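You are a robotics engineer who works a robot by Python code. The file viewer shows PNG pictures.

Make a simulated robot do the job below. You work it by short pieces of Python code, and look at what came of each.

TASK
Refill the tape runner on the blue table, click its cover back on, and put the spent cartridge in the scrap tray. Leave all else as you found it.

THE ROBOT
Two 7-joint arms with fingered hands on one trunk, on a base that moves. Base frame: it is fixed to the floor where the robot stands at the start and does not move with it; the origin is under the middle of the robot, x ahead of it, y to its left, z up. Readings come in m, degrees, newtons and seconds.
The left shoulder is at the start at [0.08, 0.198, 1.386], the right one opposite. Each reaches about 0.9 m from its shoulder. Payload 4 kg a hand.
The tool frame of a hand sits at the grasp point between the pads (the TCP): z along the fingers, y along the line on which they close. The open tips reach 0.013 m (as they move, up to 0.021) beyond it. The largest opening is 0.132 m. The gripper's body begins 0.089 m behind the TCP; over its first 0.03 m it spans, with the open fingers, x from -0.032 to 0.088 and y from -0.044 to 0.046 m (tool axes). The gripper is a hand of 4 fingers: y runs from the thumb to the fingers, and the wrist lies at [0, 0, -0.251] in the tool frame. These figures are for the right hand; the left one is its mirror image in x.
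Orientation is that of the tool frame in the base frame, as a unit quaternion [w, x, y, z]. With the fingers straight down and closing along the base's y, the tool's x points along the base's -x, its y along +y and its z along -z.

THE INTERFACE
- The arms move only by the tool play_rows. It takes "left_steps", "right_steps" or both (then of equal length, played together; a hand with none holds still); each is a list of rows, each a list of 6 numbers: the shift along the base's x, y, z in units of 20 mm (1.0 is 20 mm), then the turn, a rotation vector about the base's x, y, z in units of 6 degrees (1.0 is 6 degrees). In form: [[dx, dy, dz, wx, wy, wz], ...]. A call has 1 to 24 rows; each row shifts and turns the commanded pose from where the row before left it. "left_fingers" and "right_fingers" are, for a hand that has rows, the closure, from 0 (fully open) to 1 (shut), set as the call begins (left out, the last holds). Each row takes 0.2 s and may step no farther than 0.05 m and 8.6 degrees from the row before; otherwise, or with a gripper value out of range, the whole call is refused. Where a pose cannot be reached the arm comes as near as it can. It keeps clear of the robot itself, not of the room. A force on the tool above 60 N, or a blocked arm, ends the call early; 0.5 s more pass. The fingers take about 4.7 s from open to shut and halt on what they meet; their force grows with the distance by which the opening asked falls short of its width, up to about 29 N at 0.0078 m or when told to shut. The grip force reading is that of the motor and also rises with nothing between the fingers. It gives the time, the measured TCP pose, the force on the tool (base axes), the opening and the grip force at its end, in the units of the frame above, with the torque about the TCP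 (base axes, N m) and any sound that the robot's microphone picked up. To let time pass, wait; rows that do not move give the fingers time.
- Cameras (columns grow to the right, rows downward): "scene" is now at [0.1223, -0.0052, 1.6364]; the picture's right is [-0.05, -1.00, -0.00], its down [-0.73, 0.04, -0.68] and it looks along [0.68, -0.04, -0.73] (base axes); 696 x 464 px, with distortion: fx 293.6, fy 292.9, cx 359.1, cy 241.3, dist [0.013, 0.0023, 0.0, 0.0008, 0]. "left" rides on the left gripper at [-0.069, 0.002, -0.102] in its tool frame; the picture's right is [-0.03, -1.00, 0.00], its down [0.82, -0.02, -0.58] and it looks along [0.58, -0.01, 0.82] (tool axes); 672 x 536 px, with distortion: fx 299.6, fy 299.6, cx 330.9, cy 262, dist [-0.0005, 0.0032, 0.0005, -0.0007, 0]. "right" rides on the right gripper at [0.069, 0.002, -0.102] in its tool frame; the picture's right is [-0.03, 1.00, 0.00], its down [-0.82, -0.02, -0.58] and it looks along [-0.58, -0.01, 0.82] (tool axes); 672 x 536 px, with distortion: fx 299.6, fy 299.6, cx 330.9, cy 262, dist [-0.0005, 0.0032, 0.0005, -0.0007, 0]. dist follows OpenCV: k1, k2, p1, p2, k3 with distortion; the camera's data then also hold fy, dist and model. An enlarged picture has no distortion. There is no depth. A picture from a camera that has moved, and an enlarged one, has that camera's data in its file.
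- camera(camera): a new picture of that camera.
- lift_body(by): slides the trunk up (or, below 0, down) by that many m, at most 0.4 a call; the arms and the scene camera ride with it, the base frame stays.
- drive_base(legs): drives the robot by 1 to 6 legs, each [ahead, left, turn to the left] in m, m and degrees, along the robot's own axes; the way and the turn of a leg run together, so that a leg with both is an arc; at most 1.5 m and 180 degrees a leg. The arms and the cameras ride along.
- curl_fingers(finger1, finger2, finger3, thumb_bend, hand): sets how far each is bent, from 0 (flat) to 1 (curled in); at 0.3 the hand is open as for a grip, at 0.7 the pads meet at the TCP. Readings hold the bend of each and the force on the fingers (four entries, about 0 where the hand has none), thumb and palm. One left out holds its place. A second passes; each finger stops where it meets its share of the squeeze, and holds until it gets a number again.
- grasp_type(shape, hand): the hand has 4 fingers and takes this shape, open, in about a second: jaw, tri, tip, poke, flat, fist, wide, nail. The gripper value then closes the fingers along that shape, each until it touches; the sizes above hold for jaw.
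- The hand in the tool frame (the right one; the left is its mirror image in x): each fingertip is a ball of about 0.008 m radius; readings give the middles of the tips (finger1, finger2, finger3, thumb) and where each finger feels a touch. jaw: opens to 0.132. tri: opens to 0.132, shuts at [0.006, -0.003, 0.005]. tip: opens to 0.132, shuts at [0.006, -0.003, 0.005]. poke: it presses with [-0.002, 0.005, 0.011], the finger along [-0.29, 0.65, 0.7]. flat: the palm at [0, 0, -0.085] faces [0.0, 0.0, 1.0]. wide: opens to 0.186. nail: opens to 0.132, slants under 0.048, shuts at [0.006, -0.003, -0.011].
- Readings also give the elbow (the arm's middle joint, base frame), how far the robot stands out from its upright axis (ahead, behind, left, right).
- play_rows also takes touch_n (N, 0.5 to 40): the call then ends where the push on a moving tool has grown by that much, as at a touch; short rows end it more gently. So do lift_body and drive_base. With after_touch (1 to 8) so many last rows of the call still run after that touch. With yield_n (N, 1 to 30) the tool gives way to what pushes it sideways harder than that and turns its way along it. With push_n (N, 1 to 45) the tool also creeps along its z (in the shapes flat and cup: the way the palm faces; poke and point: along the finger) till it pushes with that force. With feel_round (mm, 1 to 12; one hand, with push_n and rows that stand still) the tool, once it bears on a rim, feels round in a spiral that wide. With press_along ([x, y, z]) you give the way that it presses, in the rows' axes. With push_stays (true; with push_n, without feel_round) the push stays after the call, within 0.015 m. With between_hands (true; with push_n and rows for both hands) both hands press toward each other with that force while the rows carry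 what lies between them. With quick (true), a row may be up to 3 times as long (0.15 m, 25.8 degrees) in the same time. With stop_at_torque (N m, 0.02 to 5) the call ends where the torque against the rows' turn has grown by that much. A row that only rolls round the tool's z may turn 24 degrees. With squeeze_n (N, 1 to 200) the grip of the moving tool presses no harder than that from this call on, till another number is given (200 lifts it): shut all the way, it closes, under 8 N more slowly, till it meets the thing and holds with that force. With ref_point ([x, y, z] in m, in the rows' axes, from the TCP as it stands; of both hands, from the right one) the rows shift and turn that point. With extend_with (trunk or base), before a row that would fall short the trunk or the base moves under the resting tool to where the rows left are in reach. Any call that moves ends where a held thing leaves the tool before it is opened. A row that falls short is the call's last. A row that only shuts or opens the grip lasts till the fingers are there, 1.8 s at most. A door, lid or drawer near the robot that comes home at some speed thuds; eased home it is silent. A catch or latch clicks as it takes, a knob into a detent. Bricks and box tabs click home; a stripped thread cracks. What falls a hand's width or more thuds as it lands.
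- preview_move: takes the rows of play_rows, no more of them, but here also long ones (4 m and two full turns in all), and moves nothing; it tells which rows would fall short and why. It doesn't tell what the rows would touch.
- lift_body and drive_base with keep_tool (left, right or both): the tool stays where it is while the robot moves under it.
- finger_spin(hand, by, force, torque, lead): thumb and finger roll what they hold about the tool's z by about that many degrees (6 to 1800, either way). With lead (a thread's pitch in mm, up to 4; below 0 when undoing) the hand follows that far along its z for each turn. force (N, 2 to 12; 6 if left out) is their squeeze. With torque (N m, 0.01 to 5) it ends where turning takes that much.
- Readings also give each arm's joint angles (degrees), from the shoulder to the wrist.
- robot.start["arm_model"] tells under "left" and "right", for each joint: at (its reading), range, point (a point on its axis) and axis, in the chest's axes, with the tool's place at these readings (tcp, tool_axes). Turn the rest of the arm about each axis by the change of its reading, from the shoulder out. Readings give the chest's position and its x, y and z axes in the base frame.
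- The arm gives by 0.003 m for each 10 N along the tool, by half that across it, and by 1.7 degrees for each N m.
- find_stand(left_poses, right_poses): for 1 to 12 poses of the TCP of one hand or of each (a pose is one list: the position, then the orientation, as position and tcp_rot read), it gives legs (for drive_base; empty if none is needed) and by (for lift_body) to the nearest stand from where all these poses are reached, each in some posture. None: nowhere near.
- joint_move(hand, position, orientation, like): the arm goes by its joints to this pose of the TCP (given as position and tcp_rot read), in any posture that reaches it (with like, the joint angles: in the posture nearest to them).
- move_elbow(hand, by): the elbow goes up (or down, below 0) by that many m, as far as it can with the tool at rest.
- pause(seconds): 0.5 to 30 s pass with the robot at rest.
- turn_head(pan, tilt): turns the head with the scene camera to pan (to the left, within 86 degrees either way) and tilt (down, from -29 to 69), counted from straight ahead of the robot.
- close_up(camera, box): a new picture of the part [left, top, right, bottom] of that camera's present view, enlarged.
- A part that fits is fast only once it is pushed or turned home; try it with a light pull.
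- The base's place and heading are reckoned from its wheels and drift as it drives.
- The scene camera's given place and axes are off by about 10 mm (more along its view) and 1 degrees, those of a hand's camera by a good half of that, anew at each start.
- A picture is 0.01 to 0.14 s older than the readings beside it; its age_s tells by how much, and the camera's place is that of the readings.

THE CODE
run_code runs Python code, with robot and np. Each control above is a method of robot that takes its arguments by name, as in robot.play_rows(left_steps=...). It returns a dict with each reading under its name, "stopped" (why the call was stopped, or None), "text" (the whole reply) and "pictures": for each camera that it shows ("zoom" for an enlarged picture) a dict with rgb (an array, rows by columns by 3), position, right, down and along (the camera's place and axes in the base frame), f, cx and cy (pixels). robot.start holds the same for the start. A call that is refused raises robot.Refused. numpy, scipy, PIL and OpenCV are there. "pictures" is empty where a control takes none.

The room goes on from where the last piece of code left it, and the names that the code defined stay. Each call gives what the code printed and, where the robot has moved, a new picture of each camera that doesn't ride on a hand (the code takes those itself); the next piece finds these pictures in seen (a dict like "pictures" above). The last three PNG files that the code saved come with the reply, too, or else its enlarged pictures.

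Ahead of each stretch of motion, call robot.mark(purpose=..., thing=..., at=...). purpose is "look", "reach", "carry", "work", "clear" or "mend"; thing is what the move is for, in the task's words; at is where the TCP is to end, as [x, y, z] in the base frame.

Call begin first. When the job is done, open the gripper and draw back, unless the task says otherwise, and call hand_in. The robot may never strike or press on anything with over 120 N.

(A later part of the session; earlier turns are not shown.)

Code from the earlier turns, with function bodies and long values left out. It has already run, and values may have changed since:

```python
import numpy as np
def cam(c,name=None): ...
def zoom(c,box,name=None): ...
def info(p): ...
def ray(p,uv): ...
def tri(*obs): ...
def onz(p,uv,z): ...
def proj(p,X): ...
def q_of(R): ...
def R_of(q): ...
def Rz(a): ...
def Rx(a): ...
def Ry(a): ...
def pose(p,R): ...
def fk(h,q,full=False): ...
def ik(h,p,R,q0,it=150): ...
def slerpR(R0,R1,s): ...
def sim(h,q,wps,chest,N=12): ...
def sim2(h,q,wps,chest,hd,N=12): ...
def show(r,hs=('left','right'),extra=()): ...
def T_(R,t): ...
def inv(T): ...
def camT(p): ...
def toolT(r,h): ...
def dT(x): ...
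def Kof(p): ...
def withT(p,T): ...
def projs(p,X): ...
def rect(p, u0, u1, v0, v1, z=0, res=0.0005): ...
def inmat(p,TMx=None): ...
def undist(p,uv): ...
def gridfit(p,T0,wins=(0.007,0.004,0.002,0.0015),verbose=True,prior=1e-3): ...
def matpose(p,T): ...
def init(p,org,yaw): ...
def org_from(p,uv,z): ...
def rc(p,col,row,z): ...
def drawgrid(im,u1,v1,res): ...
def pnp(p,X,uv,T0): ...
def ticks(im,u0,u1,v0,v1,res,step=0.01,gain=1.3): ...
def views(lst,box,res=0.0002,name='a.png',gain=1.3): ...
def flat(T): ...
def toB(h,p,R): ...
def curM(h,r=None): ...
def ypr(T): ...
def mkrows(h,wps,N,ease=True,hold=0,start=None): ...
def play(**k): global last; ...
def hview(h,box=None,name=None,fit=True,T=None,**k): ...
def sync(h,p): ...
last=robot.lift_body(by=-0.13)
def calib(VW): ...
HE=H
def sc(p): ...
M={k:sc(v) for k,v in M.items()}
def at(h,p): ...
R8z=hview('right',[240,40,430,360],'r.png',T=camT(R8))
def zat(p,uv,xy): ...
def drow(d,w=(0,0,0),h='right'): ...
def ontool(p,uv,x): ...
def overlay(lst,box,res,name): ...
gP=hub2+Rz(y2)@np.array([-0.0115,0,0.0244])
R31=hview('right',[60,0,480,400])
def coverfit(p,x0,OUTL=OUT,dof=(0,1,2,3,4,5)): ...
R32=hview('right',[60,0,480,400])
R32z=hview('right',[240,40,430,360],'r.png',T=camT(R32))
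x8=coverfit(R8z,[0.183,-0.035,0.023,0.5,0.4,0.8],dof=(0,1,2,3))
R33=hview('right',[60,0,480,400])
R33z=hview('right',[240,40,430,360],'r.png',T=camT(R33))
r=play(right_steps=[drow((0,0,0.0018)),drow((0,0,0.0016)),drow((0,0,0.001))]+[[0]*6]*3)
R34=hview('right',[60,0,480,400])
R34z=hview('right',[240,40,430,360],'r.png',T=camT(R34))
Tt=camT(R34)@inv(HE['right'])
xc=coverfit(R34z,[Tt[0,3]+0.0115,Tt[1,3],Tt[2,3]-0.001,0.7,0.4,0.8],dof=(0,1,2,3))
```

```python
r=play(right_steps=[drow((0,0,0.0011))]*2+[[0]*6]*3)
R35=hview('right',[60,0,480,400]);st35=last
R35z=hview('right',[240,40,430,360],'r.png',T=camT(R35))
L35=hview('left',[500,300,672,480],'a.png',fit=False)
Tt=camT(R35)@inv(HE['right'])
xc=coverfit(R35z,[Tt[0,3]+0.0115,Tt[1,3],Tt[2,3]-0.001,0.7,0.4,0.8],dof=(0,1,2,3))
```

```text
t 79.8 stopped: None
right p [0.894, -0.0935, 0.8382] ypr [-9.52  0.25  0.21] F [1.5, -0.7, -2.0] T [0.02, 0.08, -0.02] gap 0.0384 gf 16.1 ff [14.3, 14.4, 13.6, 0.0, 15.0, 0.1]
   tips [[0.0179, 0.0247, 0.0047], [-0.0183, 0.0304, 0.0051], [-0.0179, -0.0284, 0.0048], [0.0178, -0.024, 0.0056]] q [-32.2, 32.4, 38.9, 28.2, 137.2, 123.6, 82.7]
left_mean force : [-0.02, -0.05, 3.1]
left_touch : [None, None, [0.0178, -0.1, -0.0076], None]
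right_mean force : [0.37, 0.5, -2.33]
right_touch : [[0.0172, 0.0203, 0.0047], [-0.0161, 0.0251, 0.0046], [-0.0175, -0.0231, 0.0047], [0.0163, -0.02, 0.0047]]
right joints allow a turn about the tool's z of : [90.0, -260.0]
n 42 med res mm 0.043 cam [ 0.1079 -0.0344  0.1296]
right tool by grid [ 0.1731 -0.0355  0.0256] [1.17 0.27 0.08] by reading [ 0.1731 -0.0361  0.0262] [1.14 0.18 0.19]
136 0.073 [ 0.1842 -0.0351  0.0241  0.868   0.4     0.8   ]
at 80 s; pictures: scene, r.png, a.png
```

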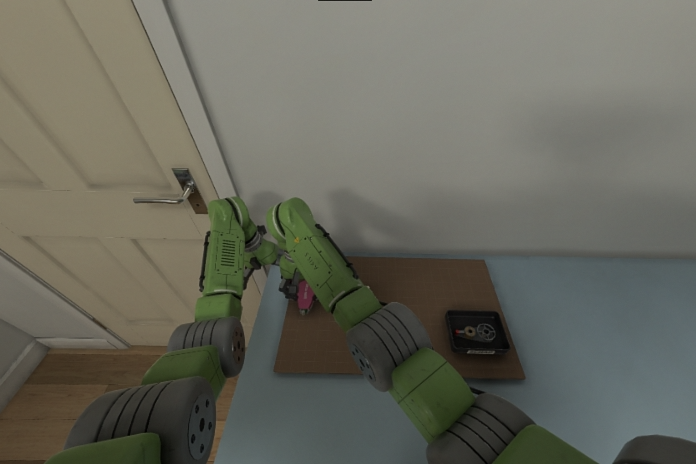

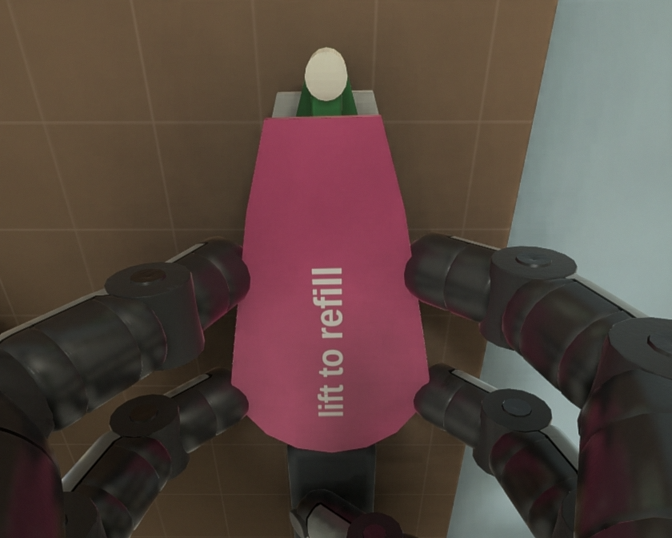

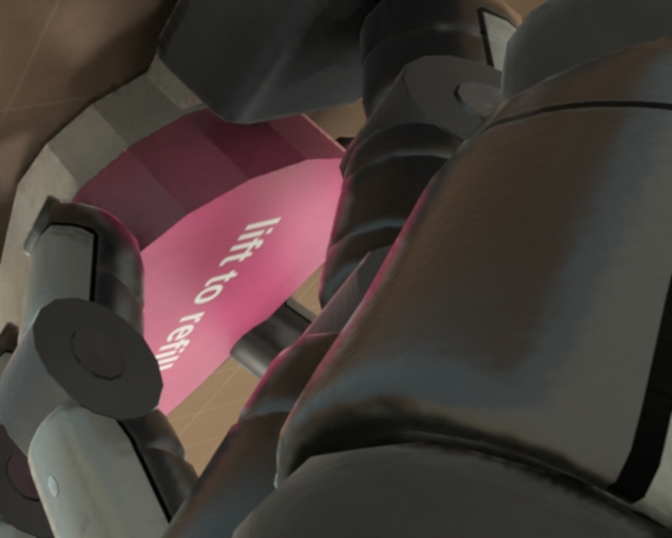

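```python
sync('right',R35)
r=play(right_steps=[drow((0,0,-0.0026))])
endR=np.array([0.06,-0.20,0.11]);endL=np.array([0.17,0.10,0.075])
robot.mark(purpose='clear',thing='tape runner',at=at('right',endR))
r=play(right_steps=[[0]*6]*2,right_fingers=0.5)
cR=curM('right');cL=curM('left')
rr=mkrows('right',[(cR[:3,3]+[-0.001,0,0.03],cR[:3,:3]),(endR,cR[:3,:3])],11)
rl=mkrows('left',[(cL[:3,3]+[0,0.003,0.022],cL[:3,:3]),(endL,cL[:3,:3])],11)
pv=robot.preview_move(left_steps=rl,right_steps=rr)['text'];print(pv)
if pv.startswith('every row') and max(r['right_finger forces'])<0.5:
    r=play(left_steps=rl,right_steps=rr,right_fingers=0.3)
    Sf=zoom('scene',[265,240,535,390],'a.png');Sg=zoom('scene',[280,258,335,322],'b.png')
    Lf=hview('left',[330,0,560,250],'l.png',fit=False)
```

```text
t 80.5 stopped: None
right p [0.8933, -0.0937, 0.8359] ypr [-9.52  0.25  0.21] F [1.9, -0.5, -1.6] T [-0.07, 0.03, -0.02] gap 0.0384 gf 15.9 ff [14.1, 14.4, 14.0, 0.0, 15.0, 0.1]
   tips [[0.0179, 0.0247, 0.0047], [-0.0183, 0.0304, 0.0051], [-0.0179, -0.0284, 0.0048], [0.0178, -0.024, 0.0056]] q [-32.3, 32.1, 38.9, 28.4, 137.2, 123.5, 82.8]
left_touch : [None, None, [0.0179, -0.1016, -0.0072], None]
right_touch : [[0.0174, 0.0197, 0.0052], [-0.0165, 0.0251, 0.0045], [-0.0176, -0.024, 0.0053], [0.0174, -0.0201, 0.0055]]
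right joints allow a turn about the tool's z of : [90.0, -260.0]
t 82.1 stopped: None
right p [0.8935, -0.0936, 0.836] ypr [-9.52  0.25  0.21] F [0.2, -0.7, 0.3] T [0.02, 0.03, 0.04] gap 0.0659 gf 0.1 ff [0.0, 0.0, 0.1, 0.0, 0.0, 0.0]
   tips [[0.0182, 0.0415, 0.0049], [-0.0176, 0.0409, 0.0063], [-0.0177, -0.0402, 0.005], [0.0176, -0.041, 0.0051]] q [-32.3, 32.2, 38.8, 28.4, 137.2, 123.5, 82.9]
left_mean force : [-0.41, 0.43, 2.38]
left_touch : [None, None, [0.0171, -0.1011, -0.0066], None]
right_mean force : [0.15, -0.27, -0.39]
right joints allow a turn about the tool's z of : [90.0, -260.0]
every row is in reach
left fingertips at the last pose, as now bent (base frame): [[0.942, 0.14, 0.872], [0.906, 0.144, 0.872], [0.888, -0.053, 0.926], [0.924, -0.055, 0.926]]
right fingertips at the last pose, as now bent (base frame): [[0.742, -0.191, 0.917], [0.778, -0.196, 0.916], [0.764, -0.277, 0.917], [0.729, -0.272, 0.917]]
t 84.8 stopped: None
left p [0.9147, 0.0386, 0.8872] ypr [ -5.33   0.09 -15.31] F [0.1, 0.1, 0.8] T [-0.01, 0.03, 0.01] gap 0.1857 gf 0.0 ff [0.0, 0.0, 0.0, 0.1, 0.0, 0.1]
   tips [[-0.0182, 0.1025, -0.0128], [0.0182, 0.1023, -0.0131], [0.0183, -0.1022, -0.0128], [-0.0179, -0.1008, -0.0142]] q [12.6, 15.1, 47.1, 53.8, 121.6, 165.1, -169.5]
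right p [0.7543, -0.2339, 0.9231] ypr [-9.4  -0.24 -0.1 ] F [0.6, 0.4, -0.3] T [0.01, 0.01, -0.02] gap 0.092 gf 0.0 ff [0.0, 0.1, 0.0, 0.0, 0.1, 0.1]
   tips [[0.0175, 0.0544, 0.0054], [-0.0179, 0.054, 0.0059], [-0.0175, -0.0537, 0.0059], [0.0181, -0.0534, 0.0043]] q [-22.7, -25.8, 96.3, 47.4, 107.4, 162.1, 43.6]
left joints allow a turn about the tool's z of : [20.0, -340.0]
right joints allow a turn about the tool's z of : [130.0, -210.0]
at 85 s; pictures: scene, a.png, b.png, l.png
```

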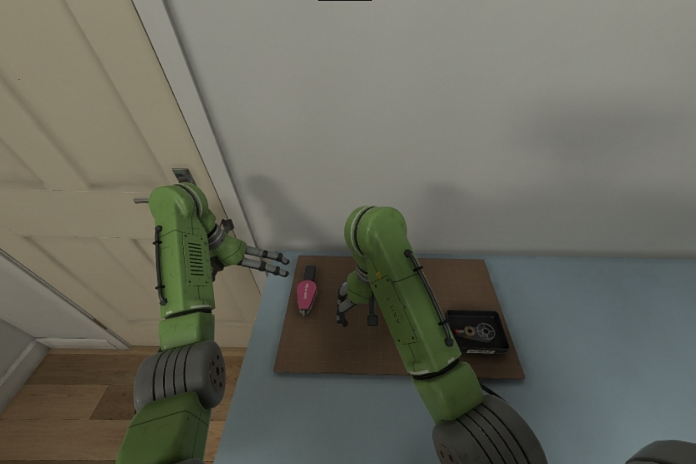

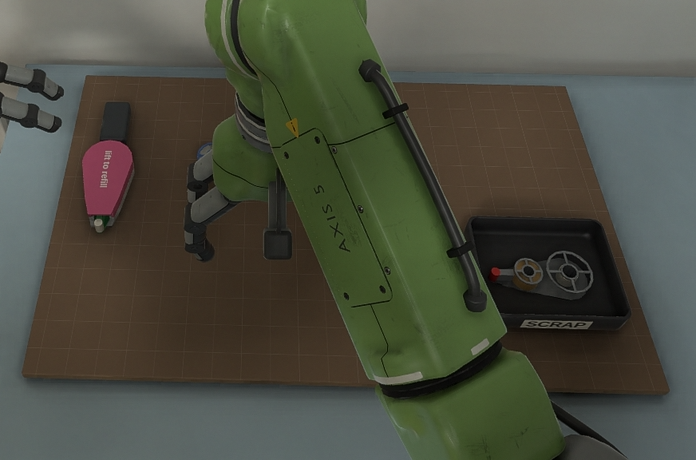

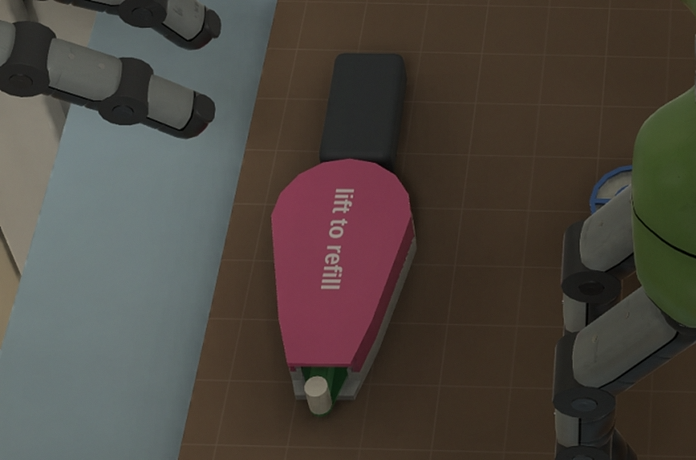

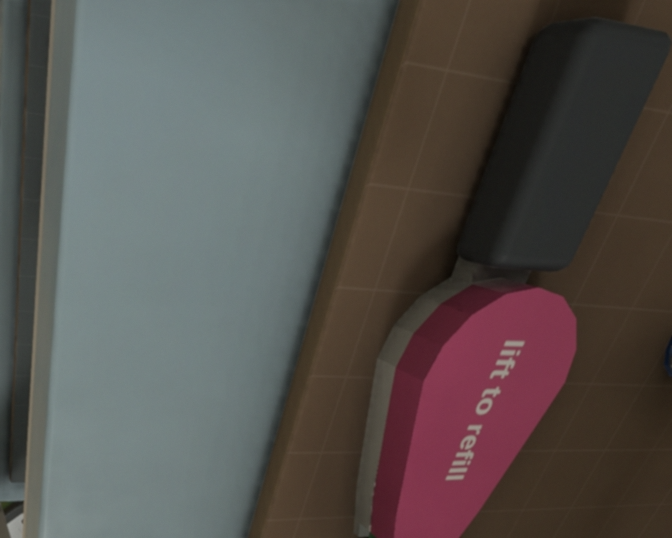

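```python
Lg=hview('left',[400,0,672,330],'l.png')
views([(Lg,0.016),(M['zs2'],0.016)],(0.09,0.28,-0.22,0.0),res=0.0003,name='b.png')
```

```text
n 121 med res mm 0.053 cam [0.2302 0.134  0.1701]
left tool by grid [0.1695 0.0985 0.0761] [  5.39   0.13 -15.33] by reading [0.1705 0.0986 0.0767] [  5.48   0.04 -15.26]
at 85 s; pictures: l.png, b.png
```

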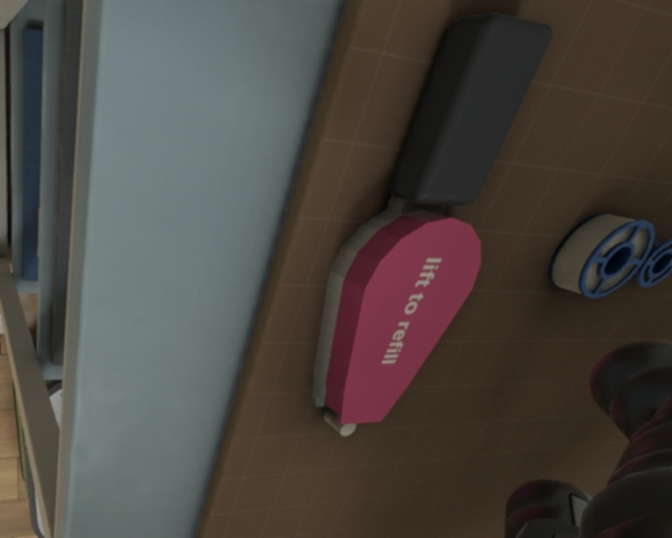

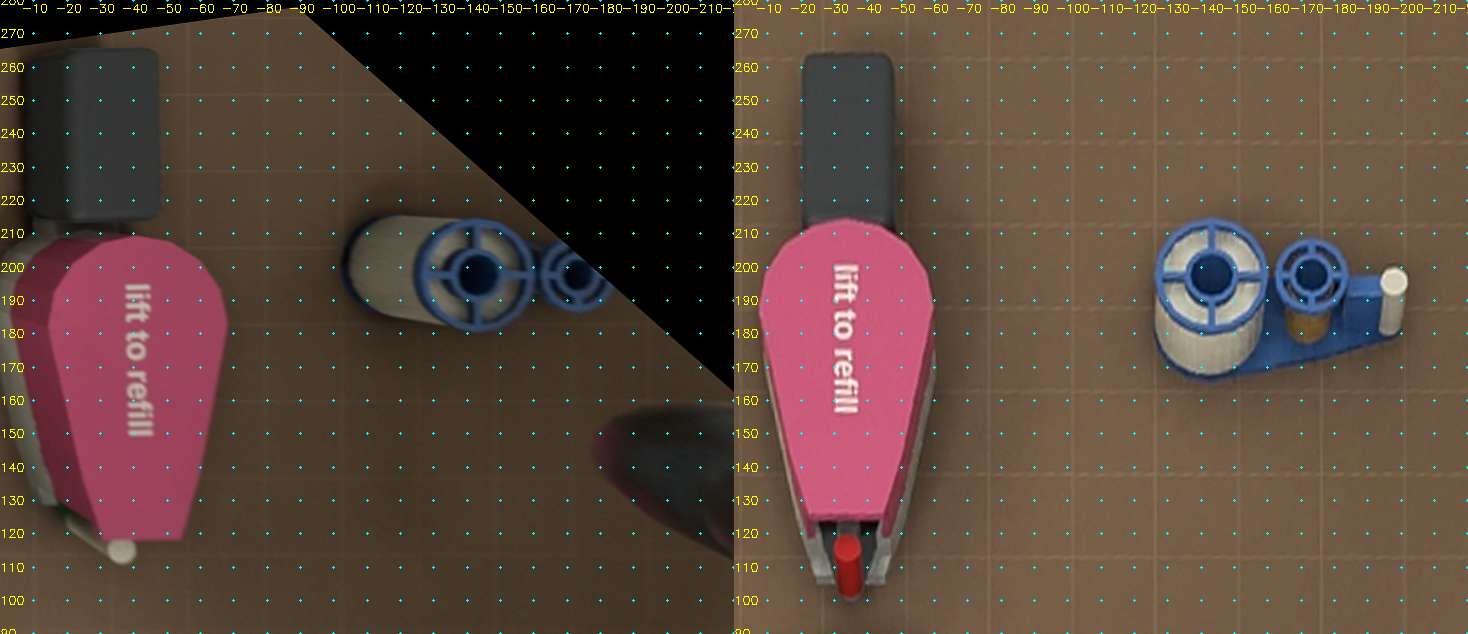

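Request:
hand_in()

```text
Handed in.
```

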